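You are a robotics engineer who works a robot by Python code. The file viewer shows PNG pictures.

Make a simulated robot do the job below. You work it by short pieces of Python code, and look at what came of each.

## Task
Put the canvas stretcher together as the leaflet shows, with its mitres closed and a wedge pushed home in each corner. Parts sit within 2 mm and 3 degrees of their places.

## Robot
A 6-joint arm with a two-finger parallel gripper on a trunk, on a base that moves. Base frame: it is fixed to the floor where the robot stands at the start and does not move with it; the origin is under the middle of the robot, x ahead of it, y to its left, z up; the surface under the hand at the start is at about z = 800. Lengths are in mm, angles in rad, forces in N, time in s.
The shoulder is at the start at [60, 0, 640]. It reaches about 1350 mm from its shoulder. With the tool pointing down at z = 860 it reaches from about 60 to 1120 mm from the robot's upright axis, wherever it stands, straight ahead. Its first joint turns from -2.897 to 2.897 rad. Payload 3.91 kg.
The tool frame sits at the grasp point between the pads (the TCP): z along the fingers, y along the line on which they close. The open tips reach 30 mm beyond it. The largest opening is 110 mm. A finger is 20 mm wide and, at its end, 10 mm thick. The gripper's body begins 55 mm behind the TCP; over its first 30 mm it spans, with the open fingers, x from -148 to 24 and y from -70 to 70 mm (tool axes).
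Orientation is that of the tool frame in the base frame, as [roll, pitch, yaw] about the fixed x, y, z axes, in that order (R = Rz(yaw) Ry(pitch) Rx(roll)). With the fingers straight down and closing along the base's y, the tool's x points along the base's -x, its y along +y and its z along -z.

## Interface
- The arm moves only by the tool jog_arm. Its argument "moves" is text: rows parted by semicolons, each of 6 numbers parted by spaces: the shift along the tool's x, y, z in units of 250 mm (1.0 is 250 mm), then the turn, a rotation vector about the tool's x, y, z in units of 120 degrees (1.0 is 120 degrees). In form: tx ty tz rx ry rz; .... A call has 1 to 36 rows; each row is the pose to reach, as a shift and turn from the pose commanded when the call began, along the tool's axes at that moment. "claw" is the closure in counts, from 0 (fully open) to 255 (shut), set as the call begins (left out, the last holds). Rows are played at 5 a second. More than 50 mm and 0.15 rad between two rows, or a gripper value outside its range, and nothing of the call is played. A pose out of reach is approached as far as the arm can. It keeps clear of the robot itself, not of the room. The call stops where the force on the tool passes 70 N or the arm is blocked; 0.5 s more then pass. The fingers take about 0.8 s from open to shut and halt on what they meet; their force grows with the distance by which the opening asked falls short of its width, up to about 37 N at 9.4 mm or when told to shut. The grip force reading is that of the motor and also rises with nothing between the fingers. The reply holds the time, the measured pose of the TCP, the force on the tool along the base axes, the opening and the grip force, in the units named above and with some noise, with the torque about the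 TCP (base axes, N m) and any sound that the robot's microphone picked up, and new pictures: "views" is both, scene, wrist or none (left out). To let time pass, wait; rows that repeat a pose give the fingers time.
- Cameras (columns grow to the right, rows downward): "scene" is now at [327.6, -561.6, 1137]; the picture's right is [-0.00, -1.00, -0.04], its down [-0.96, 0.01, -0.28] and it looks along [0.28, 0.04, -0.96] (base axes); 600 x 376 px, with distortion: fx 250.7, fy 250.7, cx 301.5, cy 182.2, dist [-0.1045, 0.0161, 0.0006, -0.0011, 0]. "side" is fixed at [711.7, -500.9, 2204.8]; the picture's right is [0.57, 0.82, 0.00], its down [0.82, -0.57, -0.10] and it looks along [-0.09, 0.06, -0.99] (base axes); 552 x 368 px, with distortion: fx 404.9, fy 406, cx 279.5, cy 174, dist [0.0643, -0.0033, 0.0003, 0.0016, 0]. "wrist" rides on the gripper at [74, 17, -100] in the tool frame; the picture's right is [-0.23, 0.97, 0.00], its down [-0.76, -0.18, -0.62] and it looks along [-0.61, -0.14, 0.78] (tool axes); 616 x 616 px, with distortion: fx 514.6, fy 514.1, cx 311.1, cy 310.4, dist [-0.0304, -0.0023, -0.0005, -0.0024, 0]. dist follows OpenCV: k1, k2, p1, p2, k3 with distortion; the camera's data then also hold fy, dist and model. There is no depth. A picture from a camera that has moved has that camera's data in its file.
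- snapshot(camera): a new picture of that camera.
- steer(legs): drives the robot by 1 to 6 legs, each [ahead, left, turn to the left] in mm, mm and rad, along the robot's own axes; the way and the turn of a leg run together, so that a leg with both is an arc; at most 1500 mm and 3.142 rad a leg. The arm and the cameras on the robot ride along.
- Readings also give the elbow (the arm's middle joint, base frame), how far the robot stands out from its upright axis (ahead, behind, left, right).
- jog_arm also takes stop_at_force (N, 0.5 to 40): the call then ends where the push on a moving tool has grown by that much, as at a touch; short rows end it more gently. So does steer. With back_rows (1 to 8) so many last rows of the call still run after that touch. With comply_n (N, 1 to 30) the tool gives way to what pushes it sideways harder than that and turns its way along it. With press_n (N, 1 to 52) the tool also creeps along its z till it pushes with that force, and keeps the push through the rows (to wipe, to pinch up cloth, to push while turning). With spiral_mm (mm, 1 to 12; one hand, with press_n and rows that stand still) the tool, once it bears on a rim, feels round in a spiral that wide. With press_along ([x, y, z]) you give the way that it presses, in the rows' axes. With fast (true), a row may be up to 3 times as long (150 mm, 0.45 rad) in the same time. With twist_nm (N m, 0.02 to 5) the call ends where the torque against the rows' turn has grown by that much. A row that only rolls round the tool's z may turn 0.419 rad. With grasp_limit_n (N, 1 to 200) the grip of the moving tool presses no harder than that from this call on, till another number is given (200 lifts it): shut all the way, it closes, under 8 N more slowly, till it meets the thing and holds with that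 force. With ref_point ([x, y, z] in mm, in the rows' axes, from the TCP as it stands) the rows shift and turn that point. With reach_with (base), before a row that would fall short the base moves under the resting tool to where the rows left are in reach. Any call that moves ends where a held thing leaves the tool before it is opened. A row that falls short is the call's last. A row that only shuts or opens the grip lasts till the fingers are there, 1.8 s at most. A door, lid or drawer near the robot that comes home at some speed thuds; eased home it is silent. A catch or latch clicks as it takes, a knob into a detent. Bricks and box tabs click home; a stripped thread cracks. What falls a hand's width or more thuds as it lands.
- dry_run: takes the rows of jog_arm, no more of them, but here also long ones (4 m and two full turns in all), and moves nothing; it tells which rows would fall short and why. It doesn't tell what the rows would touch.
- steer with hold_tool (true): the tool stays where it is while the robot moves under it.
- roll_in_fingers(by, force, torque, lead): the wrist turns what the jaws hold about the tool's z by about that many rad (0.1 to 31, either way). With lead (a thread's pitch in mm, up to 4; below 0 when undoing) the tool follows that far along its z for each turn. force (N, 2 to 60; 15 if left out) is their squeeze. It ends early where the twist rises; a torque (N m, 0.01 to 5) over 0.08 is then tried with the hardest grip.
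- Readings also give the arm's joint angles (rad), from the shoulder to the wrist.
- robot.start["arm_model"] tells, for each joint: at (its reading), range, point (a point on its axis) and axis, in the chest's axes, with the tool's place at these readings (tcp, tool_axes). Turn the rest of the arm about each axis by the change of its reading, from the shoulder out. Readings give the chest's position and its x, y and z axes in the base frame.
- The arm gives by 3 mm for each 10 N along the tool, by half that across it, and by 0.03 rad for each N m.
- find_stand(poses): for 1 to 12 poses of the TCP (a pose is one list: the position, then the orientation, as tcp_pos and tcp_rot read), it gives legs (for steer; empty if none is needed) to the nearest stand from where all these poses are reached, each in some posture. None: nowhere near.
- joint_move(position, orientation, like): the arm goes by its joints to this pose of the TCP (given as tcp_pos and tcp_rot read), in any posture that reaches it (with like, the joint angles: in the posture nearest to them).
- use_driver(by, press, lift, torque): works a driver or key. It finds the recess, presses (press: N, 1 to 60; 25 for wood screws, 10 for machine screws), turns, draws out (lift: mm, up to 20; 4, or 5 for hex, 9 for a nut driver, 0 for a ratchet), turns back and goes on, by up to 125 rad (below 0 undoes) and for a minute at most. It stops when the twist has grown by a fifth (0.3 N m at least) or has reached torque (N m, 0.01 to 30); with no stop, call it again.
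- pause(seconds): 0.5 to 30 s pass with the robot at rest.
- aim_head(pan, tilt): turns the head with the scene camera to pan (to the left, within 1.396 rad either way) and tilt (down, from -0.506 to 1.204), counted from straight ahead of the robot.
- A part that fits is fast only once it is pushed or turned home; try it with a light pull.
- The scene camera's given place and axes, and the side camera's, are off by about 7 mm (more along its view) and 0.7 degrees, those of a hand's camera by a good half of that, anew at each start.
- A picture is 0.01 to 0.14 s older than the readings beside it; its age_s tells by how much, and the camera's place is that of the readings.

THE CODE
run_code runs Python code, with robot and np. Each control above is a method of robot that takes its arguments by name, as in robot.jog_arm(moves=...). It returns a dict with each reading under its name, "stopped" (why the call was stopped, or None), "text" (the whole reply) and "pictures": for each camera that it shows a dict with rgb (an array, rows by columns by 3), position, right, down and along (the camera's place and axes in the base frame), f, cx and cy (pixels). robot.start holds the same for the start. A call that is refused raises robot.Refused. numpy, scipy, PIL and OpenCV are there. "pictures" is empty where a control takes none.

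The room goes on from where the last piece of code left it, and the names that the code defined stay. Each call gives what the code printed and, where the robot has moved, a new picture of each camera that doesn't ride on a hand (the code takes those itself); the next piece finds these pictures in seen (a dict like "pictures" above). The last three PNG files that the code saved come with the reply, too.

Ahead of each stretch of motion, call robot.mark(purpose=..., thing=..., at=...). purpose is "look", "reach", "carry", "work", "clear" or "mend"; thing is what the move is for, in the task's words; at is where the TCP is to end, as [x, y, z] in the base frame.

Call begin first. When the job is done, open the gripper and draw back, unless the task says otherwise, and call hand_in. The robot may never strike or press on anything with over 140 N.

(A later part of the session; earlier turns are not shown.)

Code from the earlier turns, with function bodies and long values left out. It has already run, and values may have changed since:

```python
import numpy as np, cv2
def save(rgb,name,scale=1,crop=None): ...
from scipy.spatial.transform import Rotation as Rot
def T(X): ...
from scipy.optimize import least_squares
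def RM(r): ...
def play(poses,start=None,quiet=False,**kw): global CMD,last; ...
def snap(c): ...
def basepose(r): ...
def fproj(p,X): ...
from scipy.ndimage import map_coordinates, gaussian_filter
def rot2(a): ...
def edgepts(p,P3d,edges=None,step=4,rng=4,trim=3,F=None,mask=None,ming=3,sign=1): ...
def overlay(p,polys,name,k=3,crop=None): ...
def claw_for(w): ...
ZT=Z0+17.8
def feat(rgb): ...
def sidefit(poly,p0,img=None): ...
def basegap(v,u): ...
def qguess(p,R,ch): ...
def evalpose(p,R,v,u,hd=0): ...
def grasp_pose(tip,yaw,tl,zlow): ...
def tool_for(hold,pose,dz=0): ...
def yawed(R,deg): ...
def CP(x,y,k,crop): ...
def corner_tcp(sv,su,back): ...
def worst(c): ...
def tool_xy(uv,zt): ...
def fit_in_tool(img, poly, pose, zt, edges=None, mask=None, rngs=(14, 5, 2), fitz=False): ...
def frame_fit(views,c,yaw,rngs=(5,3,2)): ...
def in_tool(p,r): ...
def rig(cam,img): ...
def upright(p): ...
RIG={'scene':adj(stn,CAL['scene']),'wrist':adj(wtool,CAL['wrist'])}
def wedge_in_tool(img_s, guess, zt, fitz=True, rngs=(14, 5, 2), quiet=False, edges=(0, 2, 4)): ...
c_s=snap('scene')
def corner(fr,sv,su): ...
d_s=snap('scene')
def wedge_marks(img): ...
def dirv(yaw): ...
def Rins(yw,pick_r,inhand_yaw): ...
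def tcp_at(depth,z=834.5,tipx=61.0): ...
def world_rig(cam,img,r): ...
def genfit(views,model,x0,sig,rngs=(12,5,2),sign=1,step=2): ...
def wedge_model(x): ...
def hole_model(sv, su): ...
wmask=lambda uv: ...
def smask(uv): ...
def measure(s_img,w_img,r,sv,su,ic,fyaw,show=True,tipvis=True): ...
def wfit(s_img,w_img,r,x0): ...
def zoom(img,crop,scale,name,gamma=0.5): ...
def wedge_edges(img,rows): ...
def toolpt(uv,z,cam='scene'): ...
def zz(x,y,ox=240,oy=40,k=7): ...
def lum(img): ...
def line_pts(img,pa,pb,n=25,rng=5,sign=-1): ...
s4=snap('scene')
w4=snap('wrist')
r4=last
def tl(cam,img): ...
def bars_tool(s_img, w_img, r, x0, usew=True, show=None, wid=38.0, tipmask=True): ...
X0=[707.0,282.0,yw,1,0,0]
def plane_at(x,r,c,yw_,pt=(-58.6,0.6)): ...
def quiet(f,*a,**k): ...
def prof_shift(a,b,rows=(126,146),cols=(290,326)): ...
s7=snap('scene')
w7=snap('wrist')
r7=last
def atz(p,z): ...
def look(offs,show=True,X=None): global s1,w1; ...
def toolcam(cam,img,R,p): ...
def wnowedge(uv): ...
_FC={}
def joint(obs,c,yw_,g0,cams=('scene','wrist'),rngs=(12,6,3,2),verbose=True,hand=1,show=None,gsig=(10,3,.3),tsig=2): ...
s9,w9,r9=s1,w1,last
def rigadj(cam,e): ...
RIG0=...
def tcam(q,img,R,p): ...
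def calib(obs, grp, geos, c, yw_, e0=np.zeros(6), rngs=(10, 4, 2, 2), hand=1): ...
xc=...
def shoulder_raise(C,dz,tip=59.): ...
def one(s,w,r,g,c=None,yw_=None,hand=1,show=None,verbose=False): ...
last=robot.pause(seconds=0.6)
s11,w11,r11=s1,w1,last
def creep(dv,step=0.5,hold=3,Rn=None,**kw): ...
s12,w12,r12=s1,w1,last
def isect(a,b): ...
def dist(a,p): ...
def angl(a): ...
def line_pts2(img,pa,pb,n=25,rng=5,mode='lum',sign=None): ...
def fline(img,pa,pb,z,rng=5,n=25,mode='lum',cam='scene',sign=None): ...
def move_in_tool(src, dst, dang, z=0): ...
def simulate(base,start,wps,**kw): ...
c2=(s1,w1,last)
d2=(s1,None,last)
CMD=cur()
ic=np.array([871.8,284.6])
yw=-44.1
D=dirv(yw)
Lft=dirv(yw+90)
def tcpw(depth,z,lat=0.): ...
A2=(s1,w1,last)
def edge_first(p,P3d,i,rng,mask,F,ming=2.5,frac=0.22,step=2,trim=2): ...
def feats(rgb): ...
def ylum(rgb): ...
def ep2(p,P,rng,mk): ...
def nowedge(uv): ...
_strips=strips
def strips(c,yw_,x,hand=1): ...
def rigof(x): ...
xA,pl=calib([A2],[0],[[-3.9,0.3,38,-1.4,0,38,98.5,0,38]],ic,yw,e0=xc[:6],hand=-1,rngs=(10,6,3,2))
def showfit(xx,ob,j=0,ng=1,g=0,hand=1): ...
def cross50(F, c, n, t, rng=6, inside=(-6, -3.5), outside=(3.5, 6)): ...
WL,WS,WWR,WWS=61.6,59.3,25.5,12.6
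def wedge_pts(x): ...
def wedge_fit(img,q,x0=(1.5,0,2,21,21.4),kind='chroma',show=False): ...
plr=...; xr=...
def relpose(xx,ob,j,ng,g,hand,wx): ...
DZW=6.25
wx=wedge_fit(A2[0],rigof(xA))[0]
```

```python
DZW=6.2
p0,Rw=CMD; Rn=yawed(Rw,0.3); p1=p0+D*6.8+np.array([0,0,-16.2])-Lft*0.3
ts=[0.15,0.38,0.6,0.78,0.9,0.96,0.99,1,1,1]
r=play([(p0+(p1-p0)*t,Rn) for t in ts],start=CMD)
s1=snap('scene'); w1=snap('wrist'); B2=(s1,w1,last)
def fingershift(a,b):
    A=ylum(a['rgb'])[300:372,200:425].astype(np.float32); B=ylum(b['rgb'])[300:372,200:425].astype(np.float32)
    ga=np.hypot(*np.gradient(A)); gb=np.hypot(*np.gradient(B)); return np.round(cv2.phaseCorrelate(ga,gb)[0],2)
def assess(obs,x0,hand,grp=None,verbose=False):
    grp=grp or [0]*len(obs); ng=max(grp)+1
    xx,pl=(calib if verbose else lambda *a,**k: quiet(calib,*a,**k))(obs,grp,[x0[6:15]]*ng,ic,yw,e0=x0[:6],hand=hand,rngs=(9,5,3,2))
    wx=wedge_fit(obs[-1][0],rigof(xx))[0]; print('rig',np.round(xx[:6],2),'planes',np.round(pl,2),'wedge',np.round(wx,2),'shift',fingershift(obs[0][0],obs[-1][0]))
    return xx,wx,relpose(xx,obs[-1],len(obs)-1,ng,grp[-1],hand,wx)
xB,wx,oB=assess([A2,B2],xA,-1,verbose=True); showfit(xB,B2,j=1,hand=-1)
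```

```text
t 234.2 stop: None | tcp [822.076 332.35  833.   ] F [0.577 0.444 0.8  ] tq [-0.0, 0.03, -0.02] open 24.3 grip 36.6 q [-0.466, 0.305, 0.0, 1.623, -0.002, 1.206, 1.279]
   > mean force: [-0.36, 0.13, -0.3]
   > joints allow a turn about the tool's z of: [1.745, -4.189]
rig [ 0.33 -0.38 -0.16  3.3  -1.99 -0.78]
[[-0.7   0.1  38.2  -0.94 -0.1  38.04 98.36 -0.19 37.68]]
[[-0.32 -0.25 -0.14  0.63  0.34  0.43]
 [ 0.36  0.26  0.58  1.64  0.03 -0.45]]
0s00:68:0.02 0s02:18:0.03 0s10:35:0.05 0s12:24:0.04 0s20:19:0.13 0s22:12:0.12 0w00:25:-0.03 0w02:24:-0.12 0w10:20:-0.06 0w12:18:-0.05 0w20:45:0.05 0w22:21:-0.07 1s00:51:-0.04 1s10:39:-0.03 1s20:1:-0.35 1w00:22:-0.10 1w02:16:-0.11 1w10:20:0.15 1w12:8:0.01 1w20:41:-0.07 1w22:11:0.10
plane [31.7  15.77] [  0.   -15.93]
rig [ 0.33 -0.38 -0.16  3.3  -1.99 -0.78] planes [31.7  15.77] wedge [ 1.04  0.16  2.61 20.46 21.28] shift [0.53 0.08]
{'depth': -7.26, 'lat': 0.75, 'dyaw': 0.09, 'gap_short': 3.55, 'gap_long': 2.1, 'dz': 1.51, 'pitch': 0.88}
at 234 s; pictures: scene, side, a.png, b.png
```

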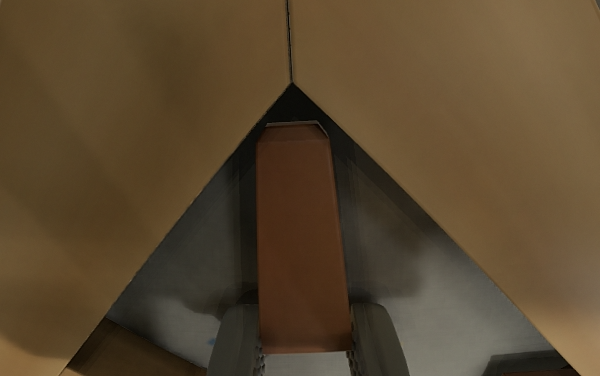

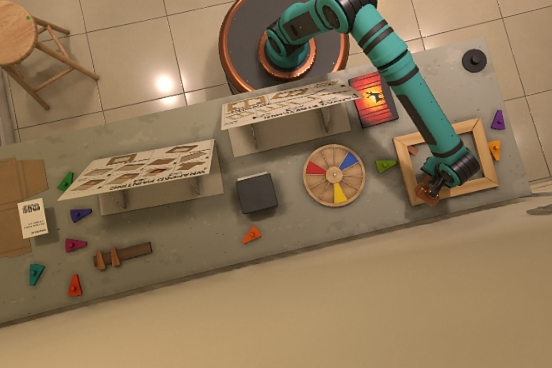

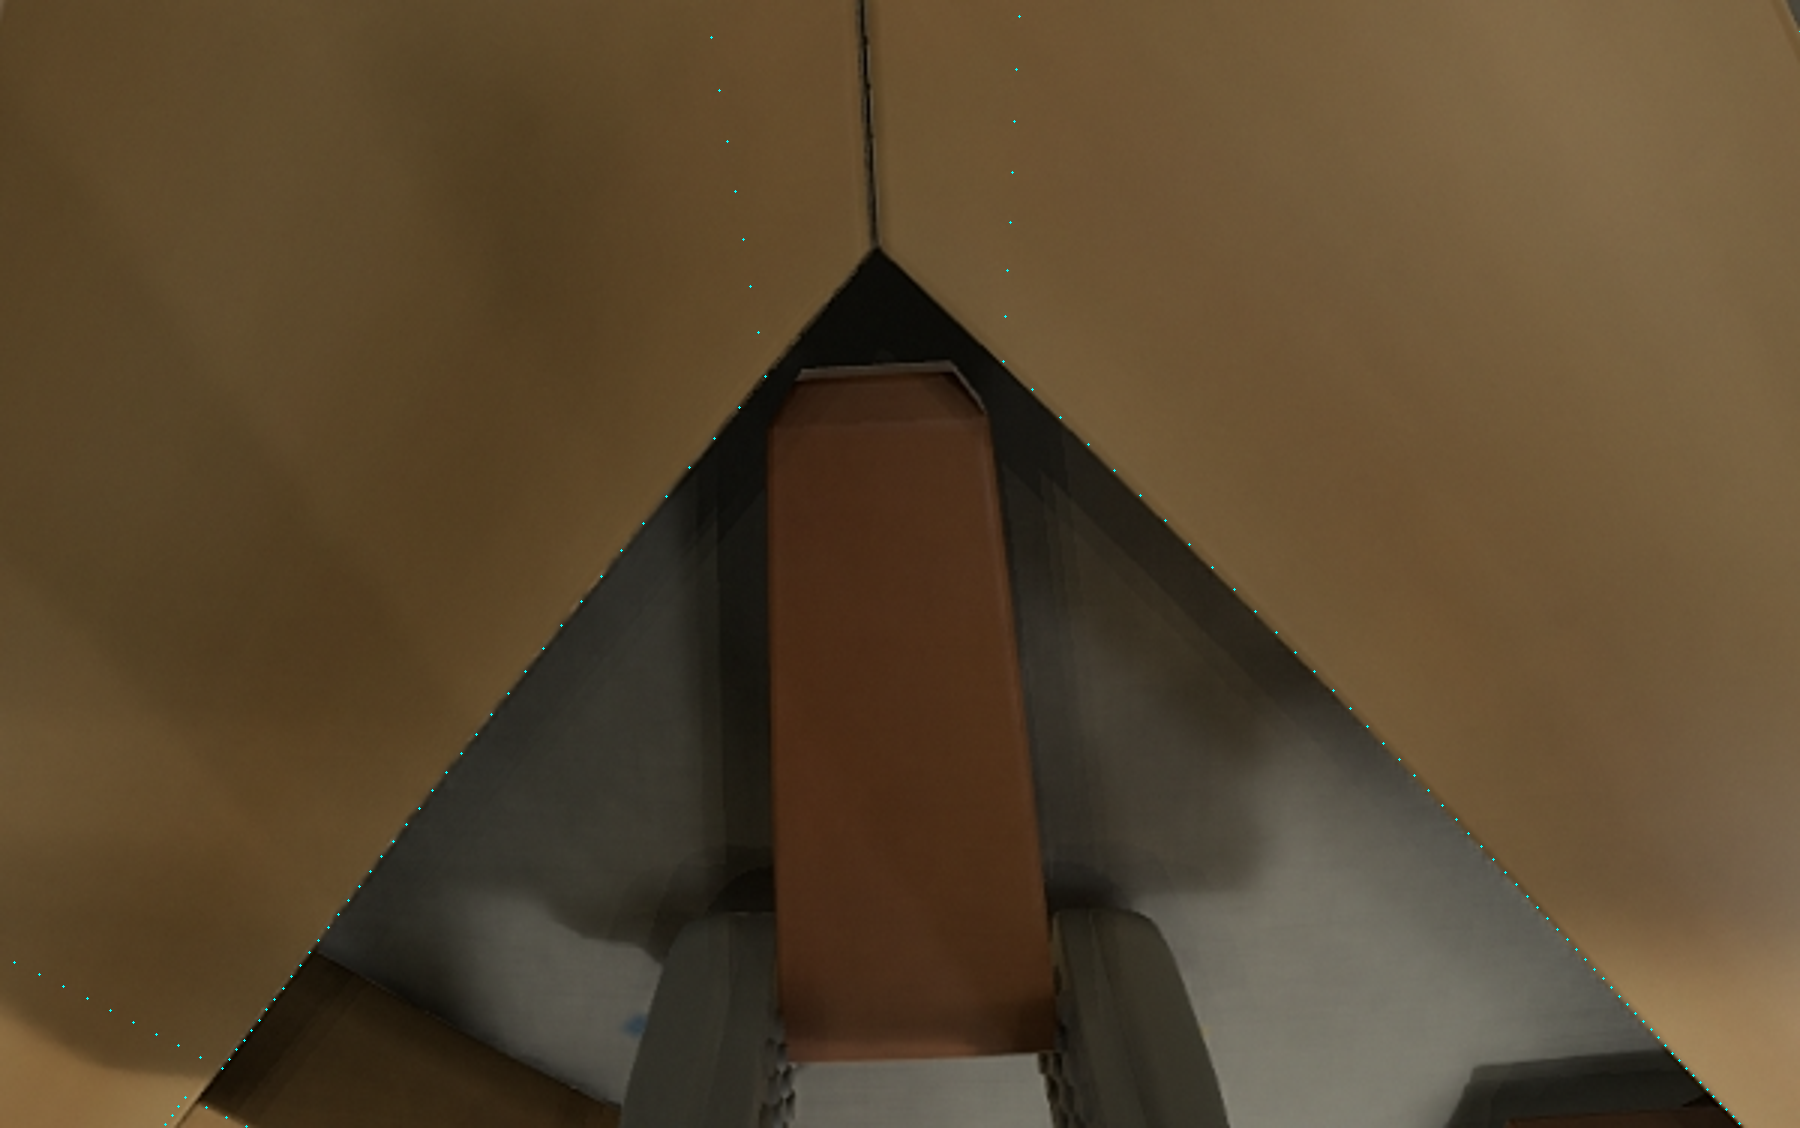

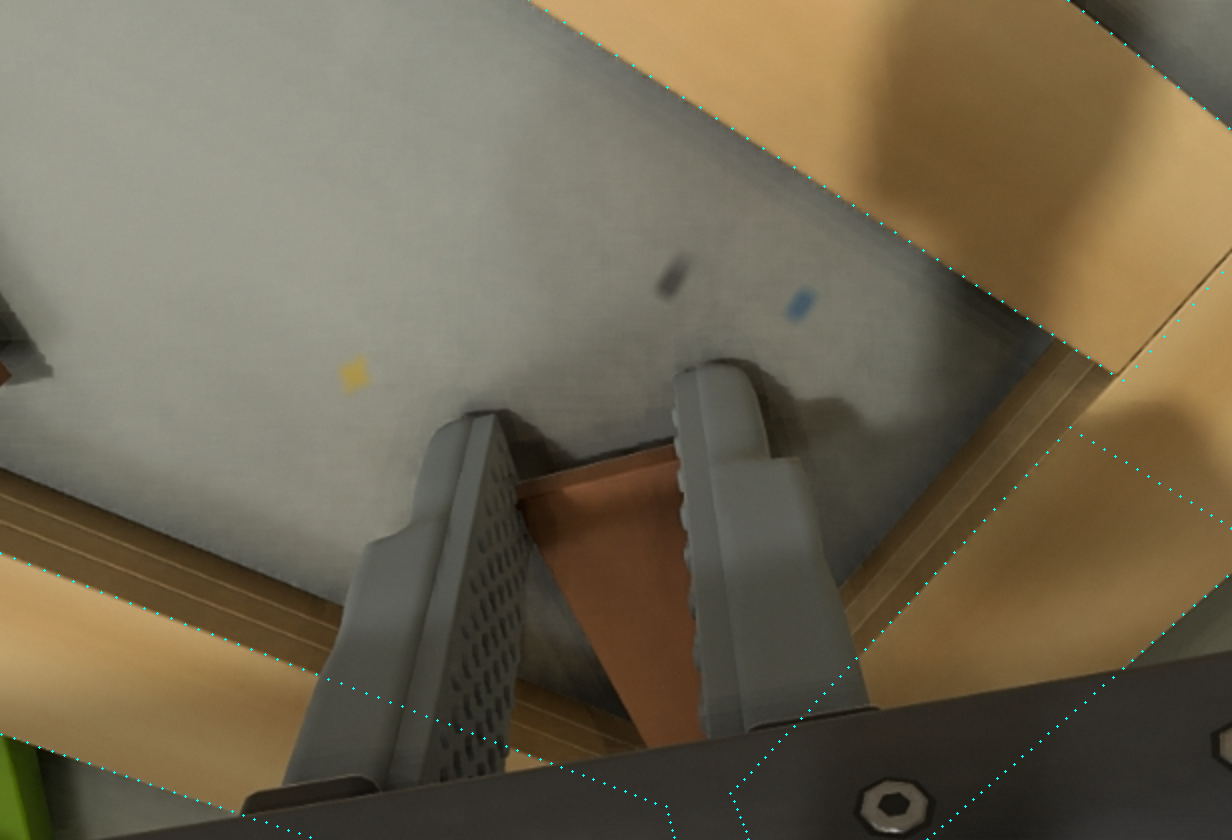

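```python
def waist(C,dt):
    # swing about the robot's upright axis so that the wedge tip moves dt (positive: to the left)
    b=np.r_[basepose(last)[0],0]; pt=C[0]+C[1]@np.array([-60.,0,22]); a=dt/np.linalg.norm((pt-b)[:2]); Rr=Rot.from_euler('z',a).as_matrix()
    return b+Rr@(C[0]-b),Rr@C[1]
def jcreep(dt,dz,n=4,hold=3,**kw):
    C0=CMD; ps=[waist(shoulder_raise(C0,dz*(i+1)/n),dt*(i+1)/n) for i in range(n)]
    tip=lambda C: C[0]+C[1]@np.array([-60.,0,22]); d=tip(ps[-1])-tip(C0); print('tip move: along %.2f left %.2f up %.2f'%(d@D,d@Lft,d[2]))
    return play(ps+[ps[-1]]*hold,start=C0,**kw)
r=jcreep(-2.3,-1.05)
s1=snap('scene'); w1=snap('wrist'); C2=(s1,w1,last)
xB,wx,oB=assess([A2,B2,C2],xB,-1)
zoom(s1,(225,60,365,180),8,'a.png',0.5)
```

```text
tip move: along 2.16 left -0.76 up -1.05
t 235.7 stop: None | tcp [823.913 331.789 832.1  ] F [ 0.13  -0.056 -0.1  ] tq [-0.04, -0.01, 0.0] open 24.3 grip 37.0 q [-0.464, 0.307, 0.0, 1.623, -0.002, 1.206, 1.285]
   > mean force: [0.08, -0.14, -0.4]
   > joints allow a turn about the tool's z of: [1.745, -4.189]
rig [ 0.39 -0.28 -0.2   3.03 -2.12 -2.57] planes [31.67 15.72 14.65] wedge [ 1.04  0.12  2.77 20.47 21.2 ] shift [0.67 0.12]
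{'depth': -5.4, 'lat': -0.36, 'dyaw': -0.38, 'gap_short': 0.62, 'gap_long': 1.32, 'dz': 0.37, 'pitch': 0.74}
at 236 s; pictures: scene, side, a.png
```

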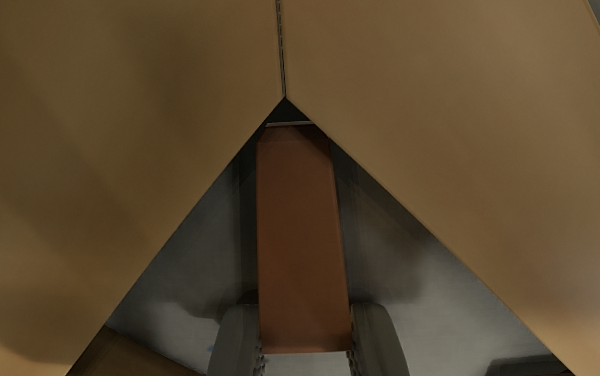

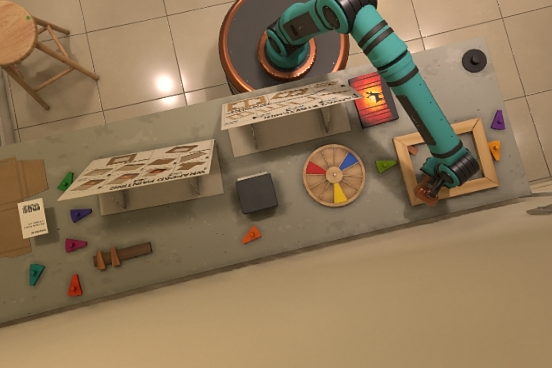

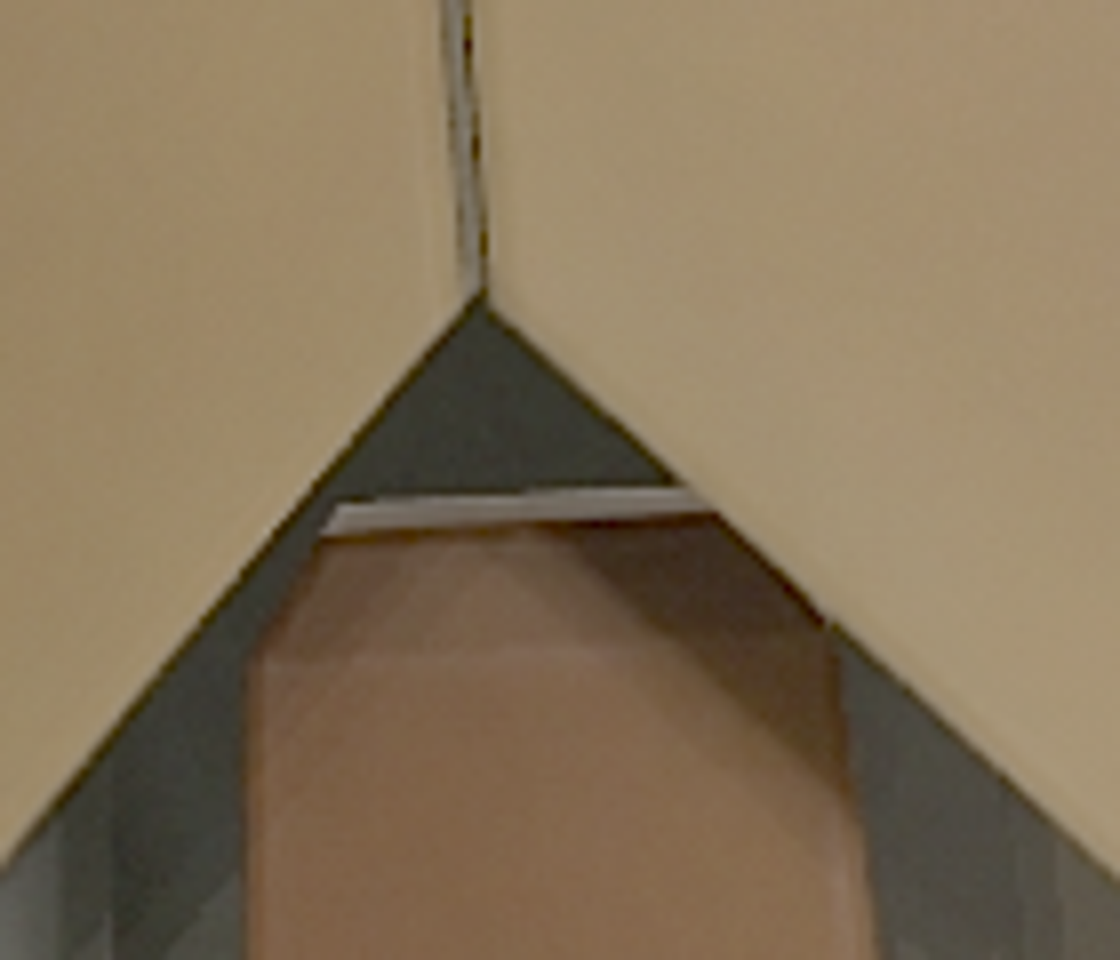

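```python
r=jcreep(-1.4,-0.72,n=5)
s1=snap('scene'); w1=snap('wrist'); D2=(s1,w1,last)
xB,wx,oB=assess([A2,B2,C2,D2],xB,-1,grp=[0,0,0,1]); print(np.round(xB[6:24].reshape(2,9),2))
zoom(np.hstack([C2[0]['rgb'][60:180,225:365],s1['rgb'][60:180,225:365]]),(0,0,280,120),6,'a.png',0.5)
```

```text
tip move: along 1.32 left -0.45 up -0.72
t 237.4 stop: None | tcp [822.794 329.73  832.4  ] F [ 0.018 -0.316  0.5  ] tq [-0.02, -0.03, 0.01] open 24.3 grip 37.0 q [-0.463, 0.307, 0.0, 1.625, -0.003, 1.204, 1.285]
   > mean force: [0.22, 0.04, 0.46]
   > joints allow a turn about the tool's z of: [1.745, -4.189]
rig [ 0.47 -0.2  -0.25  3.   -2.38 -3.61] planes [31.62 15.68 14.61 14.12] wedge [ 0.84  0.16  2.83 20.74 21.01] shift [0.7  0.18]
{'depth': -4.14, 'lat': -1.32, 'dyaw': -0.42, 'gap_short': -1.59, 'gap_long': 1.0, 'dz': -0.42, 'pitch': 0.27}
[[-1.17  0.27 38.27 -0.66  0.07 37.98 98.61 -0.17 37.65]
 [-1.05  0.34 38.28 -1.35  0.09 37.99 98.34 -0.17 37.68]]
at 237 s; pictures: scene, side, a.png
```

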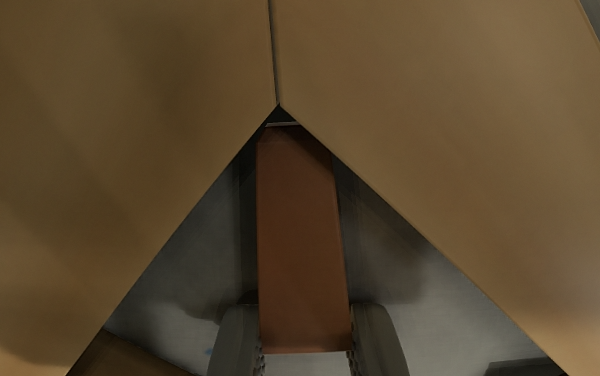

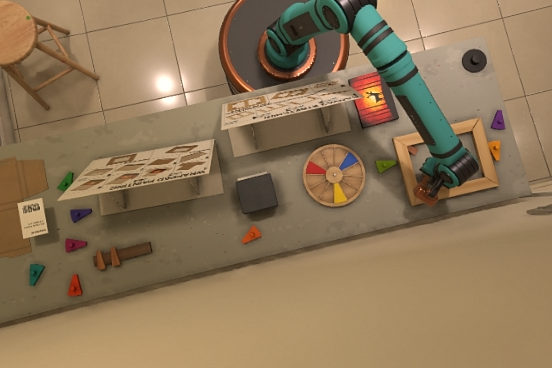

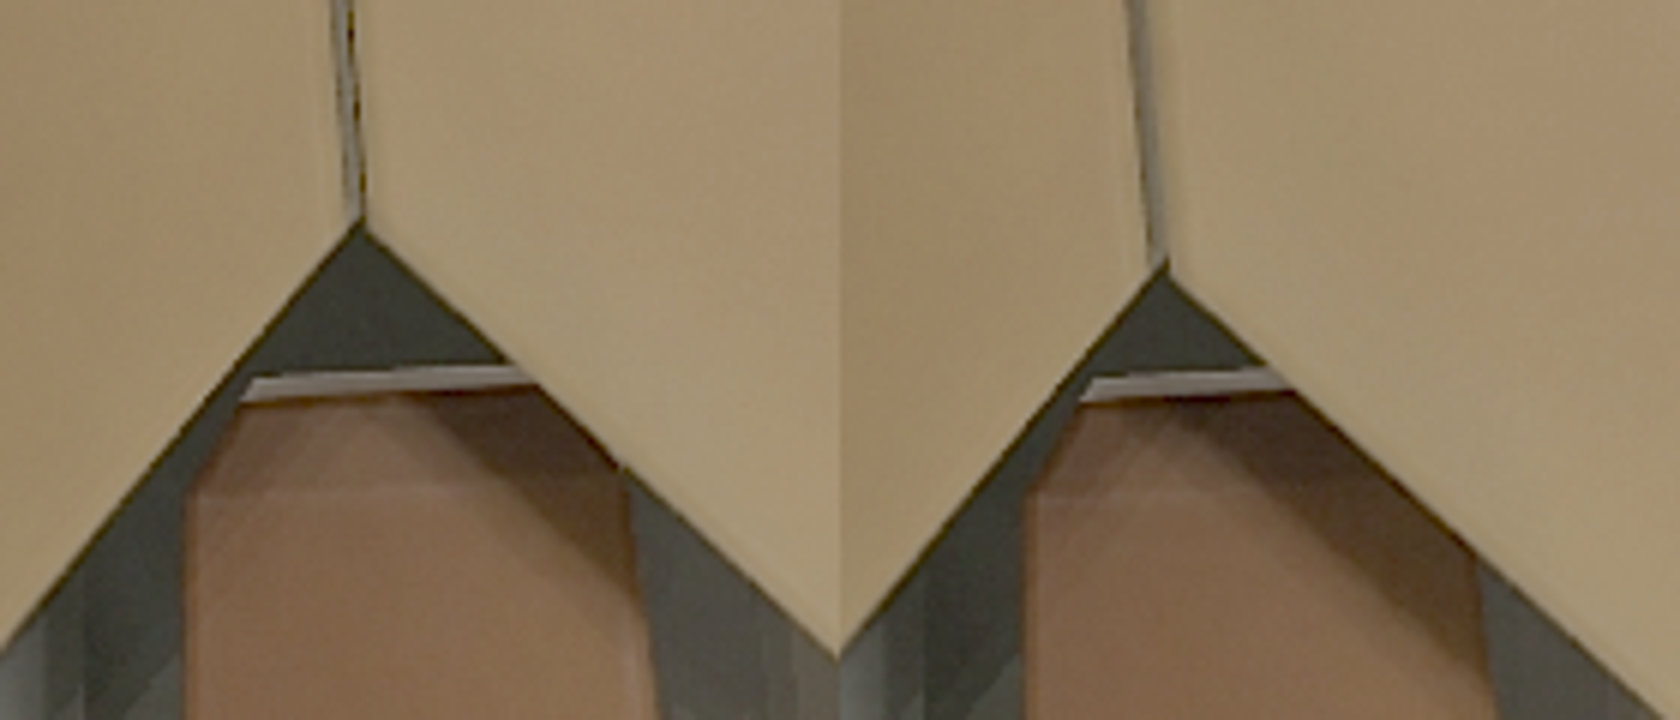

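```python
p0,Rw=CMD; up=np.array([0,0,1.])
pts=[p0+up*0.15,p0+up*0.3]+[p0+up*(0.3+0.5*min(1,2*t))+D*8*t+Lft*1.4*min(1,1.5*t) for t in (.08,.18,.3,.45,.6,.75,.88,.96,1,1)]
r=play([(p,Rw) for p in pts],start=CMD,claw=255,grasp_limit_n=3)
s1=snap('scene'); w1=snap('wrist'); E2=(s1,w1,last)
xB,wx,oB=assess([A2,B2,E2],xB,-1,grp=[0,0,1]); print(np.round(xB[6:24].reshape(2,9),2))
save(s1['rgb'],'a.png',2)
```

```text
t 239.9 stop: None | tcp [832.165 326.997 831.8  ] F [ 0.111 -0.279 -0.1  ] tq [-0.02, 0.02, 0.0] open 25.6 grip 4.4 q [-0.454, 0.316, 0.0, 1.613, -0.003, 1.211, 1.276]
   > joints allow a turn about the tool's z of: [1.745, -4.189]
rig [ 0.32 -0.29 -0.17  3.6  -1.34 -1.98] planes [31.71 15.77 14.45] wedge [ 0.4   0.15  3.04 21.53 20.81] shift [ 1.93 -0.02]
{'depth': 2.53, 'lat': 3.16, 'dyaw': 0.63, 'gap_short': -3.87, 'gap_long': -10.13, 'dz': -0.89, 'pitch': -0.71}
[[-0.76  0.17 38.27 -0.9  -0.03 38.   98.37 -0.18 37.66]
 [ 0.46 -0.49 38.25  0.45 -0.   37.98 99.78 -0.25 37.65]]
at 240 s; pictures: scene, side, a.png
```

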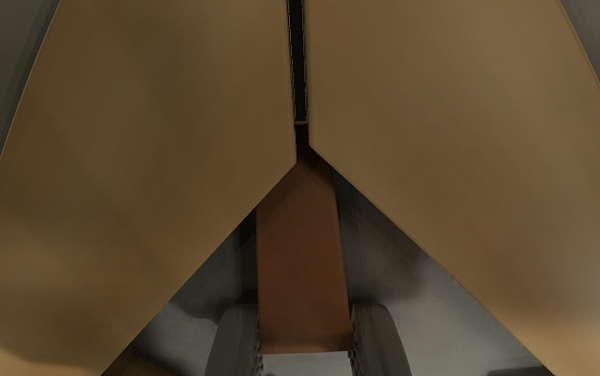

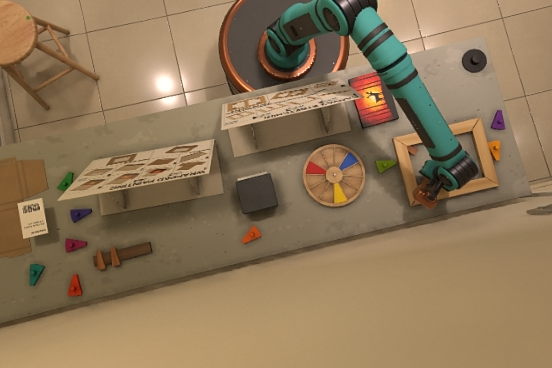

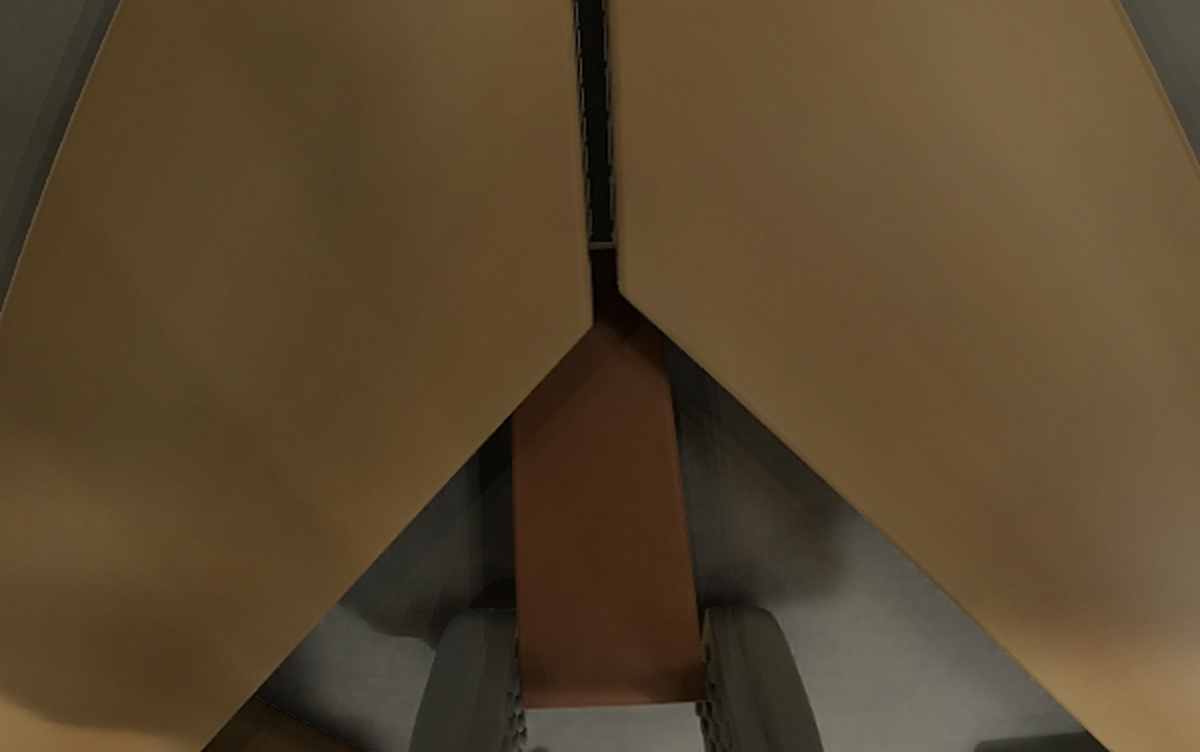

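```python
robot.mark(purpose='clear',thing='wedge 2',at=list(np.round(CMD[0]-D*16,1)))
p0,Rw=CMD
pts=[p0,p0,p0-D*1.5,p0-D*5,p0-D*10,p0-D*14,p0-D*15.5,p0-D*15.5]
r=play([(p,Rw) for p in pts],start=CMD,claw=claw_for(30),grasp_limit_n=200)
s1=snap('scene'); w1=snap('wrist'); F2=(s1,w1,last)
save(s1['rgb'],'a.png',2); save(w1['rgb'],'b.png',2,(0,0,616,420))
```

```text
t 242.3 stop: None | tcp [818.927 335.941 832.6  ] F [ 0.633  0.574 -0.5  ] tq [-0.02, 0.02, -0.01] open 30.3 grip 0.0 q [-0.473, 0.305, 0.0, 1.627, -0.003, 1.208, 1.295]
   > joints allow a turn about the tool's z of: [1.571, -4.189]
at 242 s; pictures: scene, side, a.png, b.png
```

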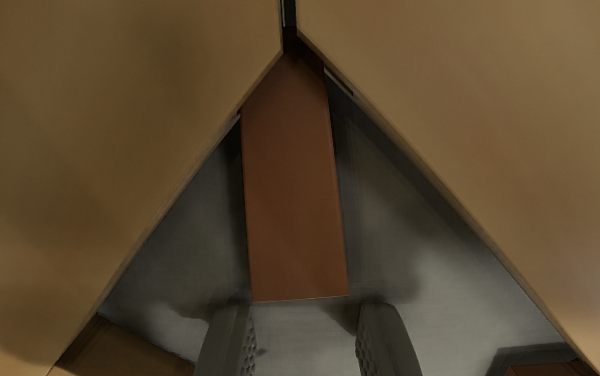

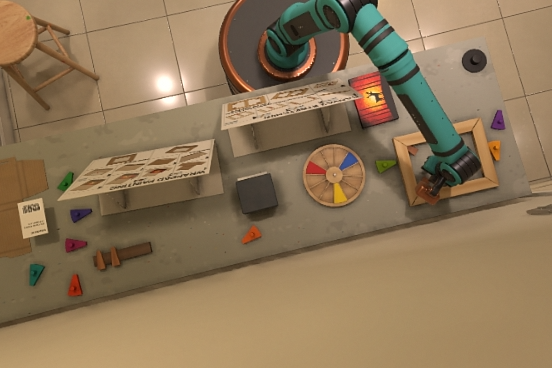

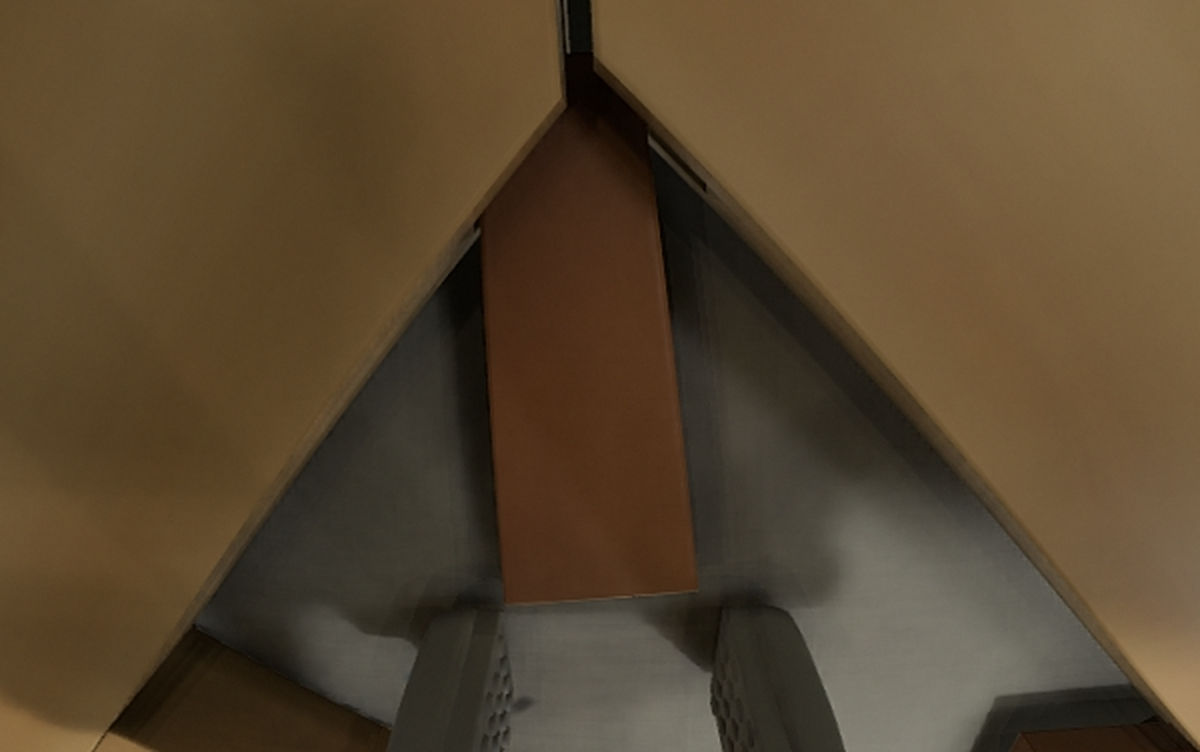

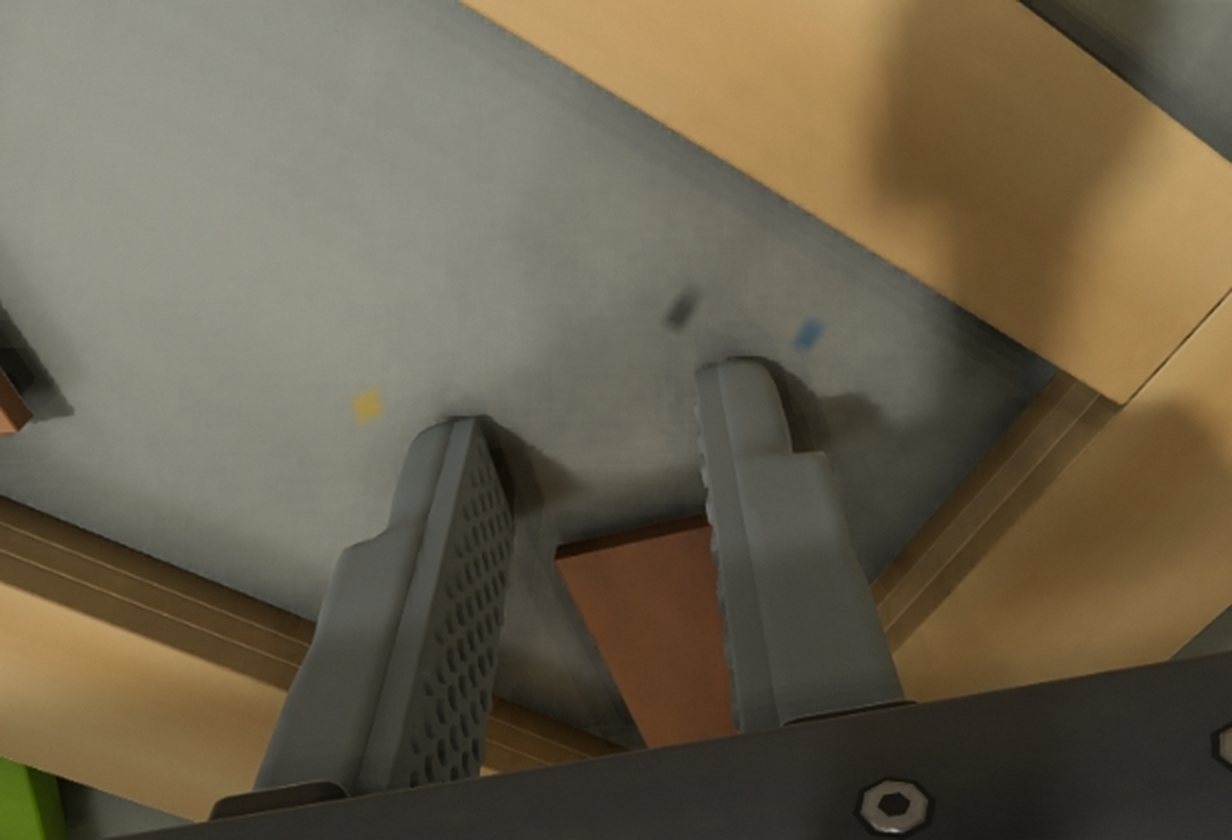

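```python
xF,plF=quiet(calib,[A2,B2,F2],[0,0,1],[xB[6:15],xB[15:24]],ic,yw,e0=xB[:6],hand=-1,rngs=(9,5,3,2)); print(np.round(xF[:6],2),plF,np.round(xF[15:24],2))
RIG['scene']=rigof(xF)
for zz_ in (21,23,25,27):
    a=toolpt([(253,302.5),(348.5,295.3)],zz_); b=toolpt([(278.3,279.3)],zz_,'wrist'); print(zz_,np.round(a[:,:2],2).tolist(),'width %.2f'%np.linalg.norm(a[0]-a[1]),np.round(b[0,:2],2))
print('tip',toolpt([(290,26.5)],plF[-1]+6.5),'short corner',toolpt([(297,34.5)],plF[-1]),'long corner',toolpt([(281,50)],plF[-1]))
zoom(s1,(220,0,380,140),7,'a.png',0.5)
```

```text
[ 0.53 -0.24 -0.27  3.47 -2.81 -2.23] [np.float64(31.58472141676441), np.float64(15.651125865887087), np.float64(14.566389685021376)] [ 1.99 -0.77 38.29 -0.91  0.03 37.98 98.79 -0.13 37.68]
21 [[-19.4, 12.93], [-21.47, -9.48]] width 22.50 [-10.71  -9.08]
23 [[-17.1, 13.46], [-19.27, -10.01]] width 23.57 [-12.04  -9.54]
25 [[-14.8, 13.99], [-17.06, -10.55]] width 24.64 [-13.37 -10.01]
27 [[-12.49, 14.52], [-14.86, -11.08]] width 25.71 [-14.71 -10.48]
tip [[-75.42    3.053  21.066]] short corner [[-73.314   1.98   14.566]] long corner [[-71.463   4.069  14.566]]
at 242 s; pictures: a.png
```

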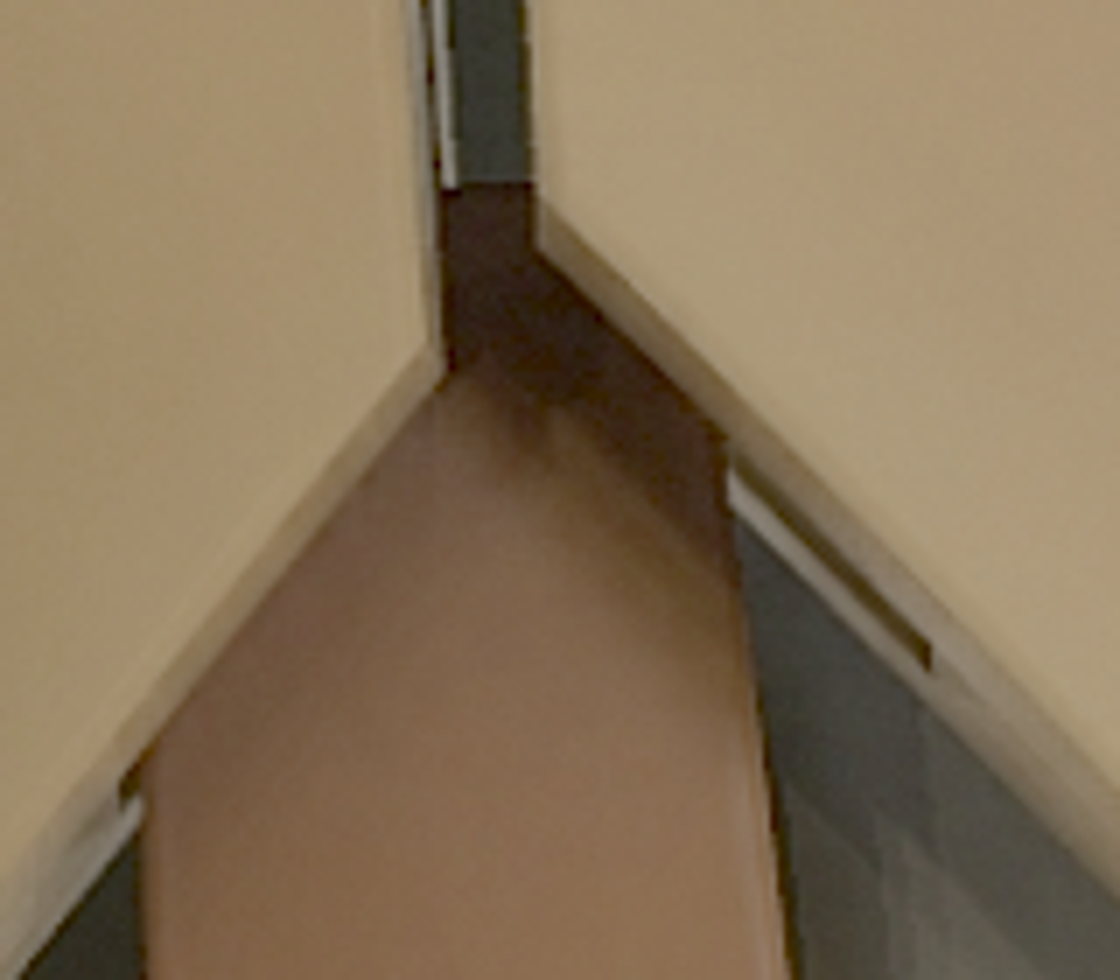

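```python
p0,Rw=CMD; Lt=Rw[:,1]
robot.mark(purpose='work',thing='wedge 2',at=list(np.round(p0+D*24+up*5,1)))
pts=[p0-up*0.6+Lt*0.3,p0-up*1.1+Lt*0.6]+[p0-up*1.1+Lt*0.6+D*3.2*t for t in (.3,.6,.85,1,1,1)]
r=play([(p,Rw) for p in pts],start=CMD,claw=claw_for(10))
s1=snap('scene'); w1=snap('wrist'); G2_=(s1,w1,last)
def quickfit(ob,g,hand):
    x,pl,ps=quiet(joint,[ob],ic,yw,g,verbose=False,hand=hand,gsig=(10,3,.1),rngs=(9,5,3,2)); print('bars',np.round(x[:9],2),'plane %.2f'%pl[0],'short-cross %.2f'%(x[0]+x[6])); return x,pl[0]
xq,pz=quickfit(G2_,xF[15:24],-1)
save(s1['rgb'],'a.png',2); zoom(w1,(230,200,390,380),6,'b.png',0.7)
```

```text
t 244.2 stop: None | tcp [822.622 335.58  833.2  ] F [0.205 0.297 0.1  ] tq [0.04, 0.05, 0.01] open 10.3 grip 0.1 q [-0.469, 0.311, 0.0, 1.62, -0.005, 1.211, 1.292]
   > mean force: [0.5, 0.0, 0.09]
   > joints allow a turn about the tool's z of: [1.571, -4.189]
bars [ 1.61 -0.78 38.3  -0.86 -0.06 37.99 99.18 -0.13 37.67] plane 14.22 short-cross 100.79
at 244 s; pictures: scene, side, a.png, b.png
```

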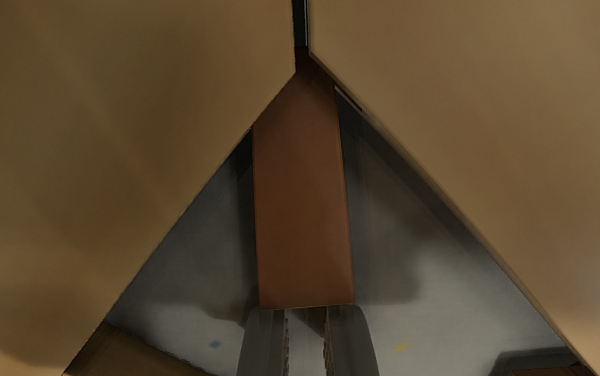

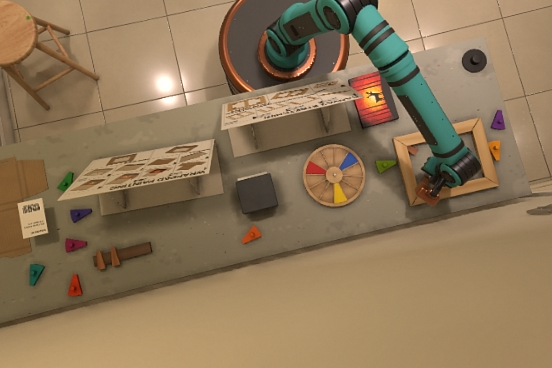

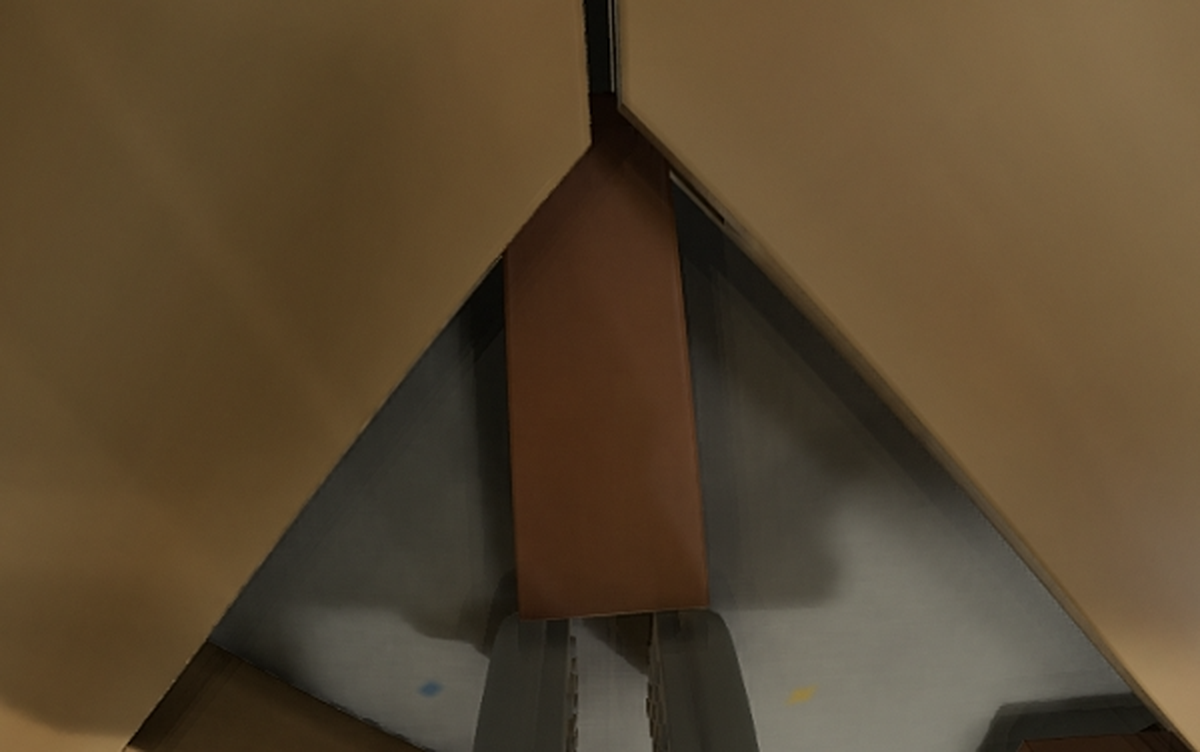

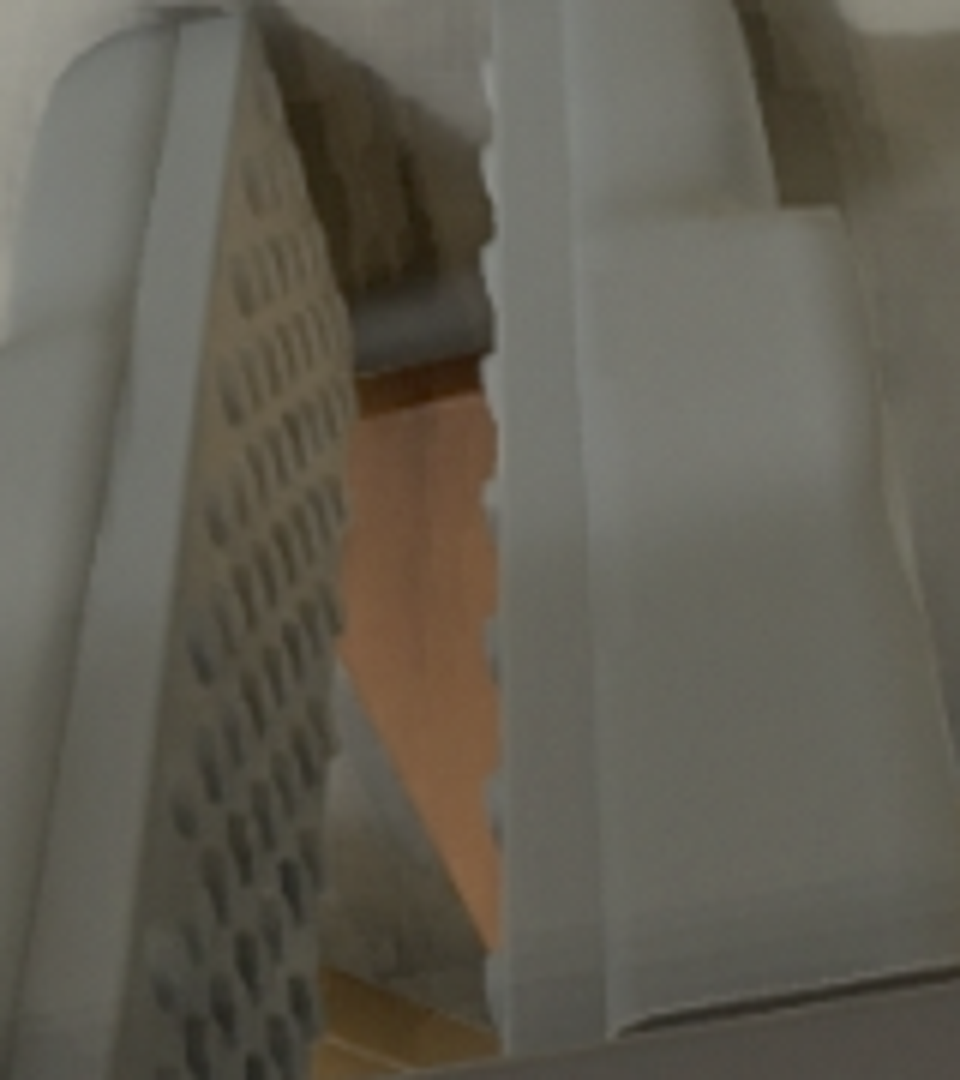

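```python
a=toolpt([(260,309),(354,303.5)],26.5); print(a)
p0,Rw=CMD; Lt=Rw[:,1]
prof=[(0.5,0.3),(1.1,1.0),(1.8,1.8),(2.6,2.6),(3.5,3.3),(4.6,3.9),(6,4.5),(7.5,5.0),(9,5.3),(10,5.45),(10.4,5.5),(10.4,5.5)]
r=play([(p0+D*a_+up*h-Lt*1.6*min(1,a_/8),Rw) for a_,h in prof],start=CMD)
s1=snap('scene'); w1=snap('wrist'); H2=(s1,w1,last)
xq,pz=quickfit(H2,xq[:9],-1)
save(s1['rgb'],'a.png',2); zoom(w1,(230,200,390,380),6,'b.png',0.7)
```

```text
[[-10.552  12.708  26.5  ]
 [-12.226 -12.721  26.5  ]]
t 246.7 stop: None | tcp [827.988 327.49  836.4  ] F [-1.355  0.43  -1.6  ] tq [0.0, 0.02, -0.01] open 10.3 grip 0.0 q [-0.456, 0.311, 0.0, 1.609, -0.005, 1.222, 1.279]
   > joints allow a turn about the tool's z of: [1.745, -4.189]
bars [ 3.15 -1.16 38.26  0.34  0.38 38.01 99.   -0.24 37.69] plane 19.23 short-cross 102.15
at 247 s; pictures: scene, side, a.png, b.png
```

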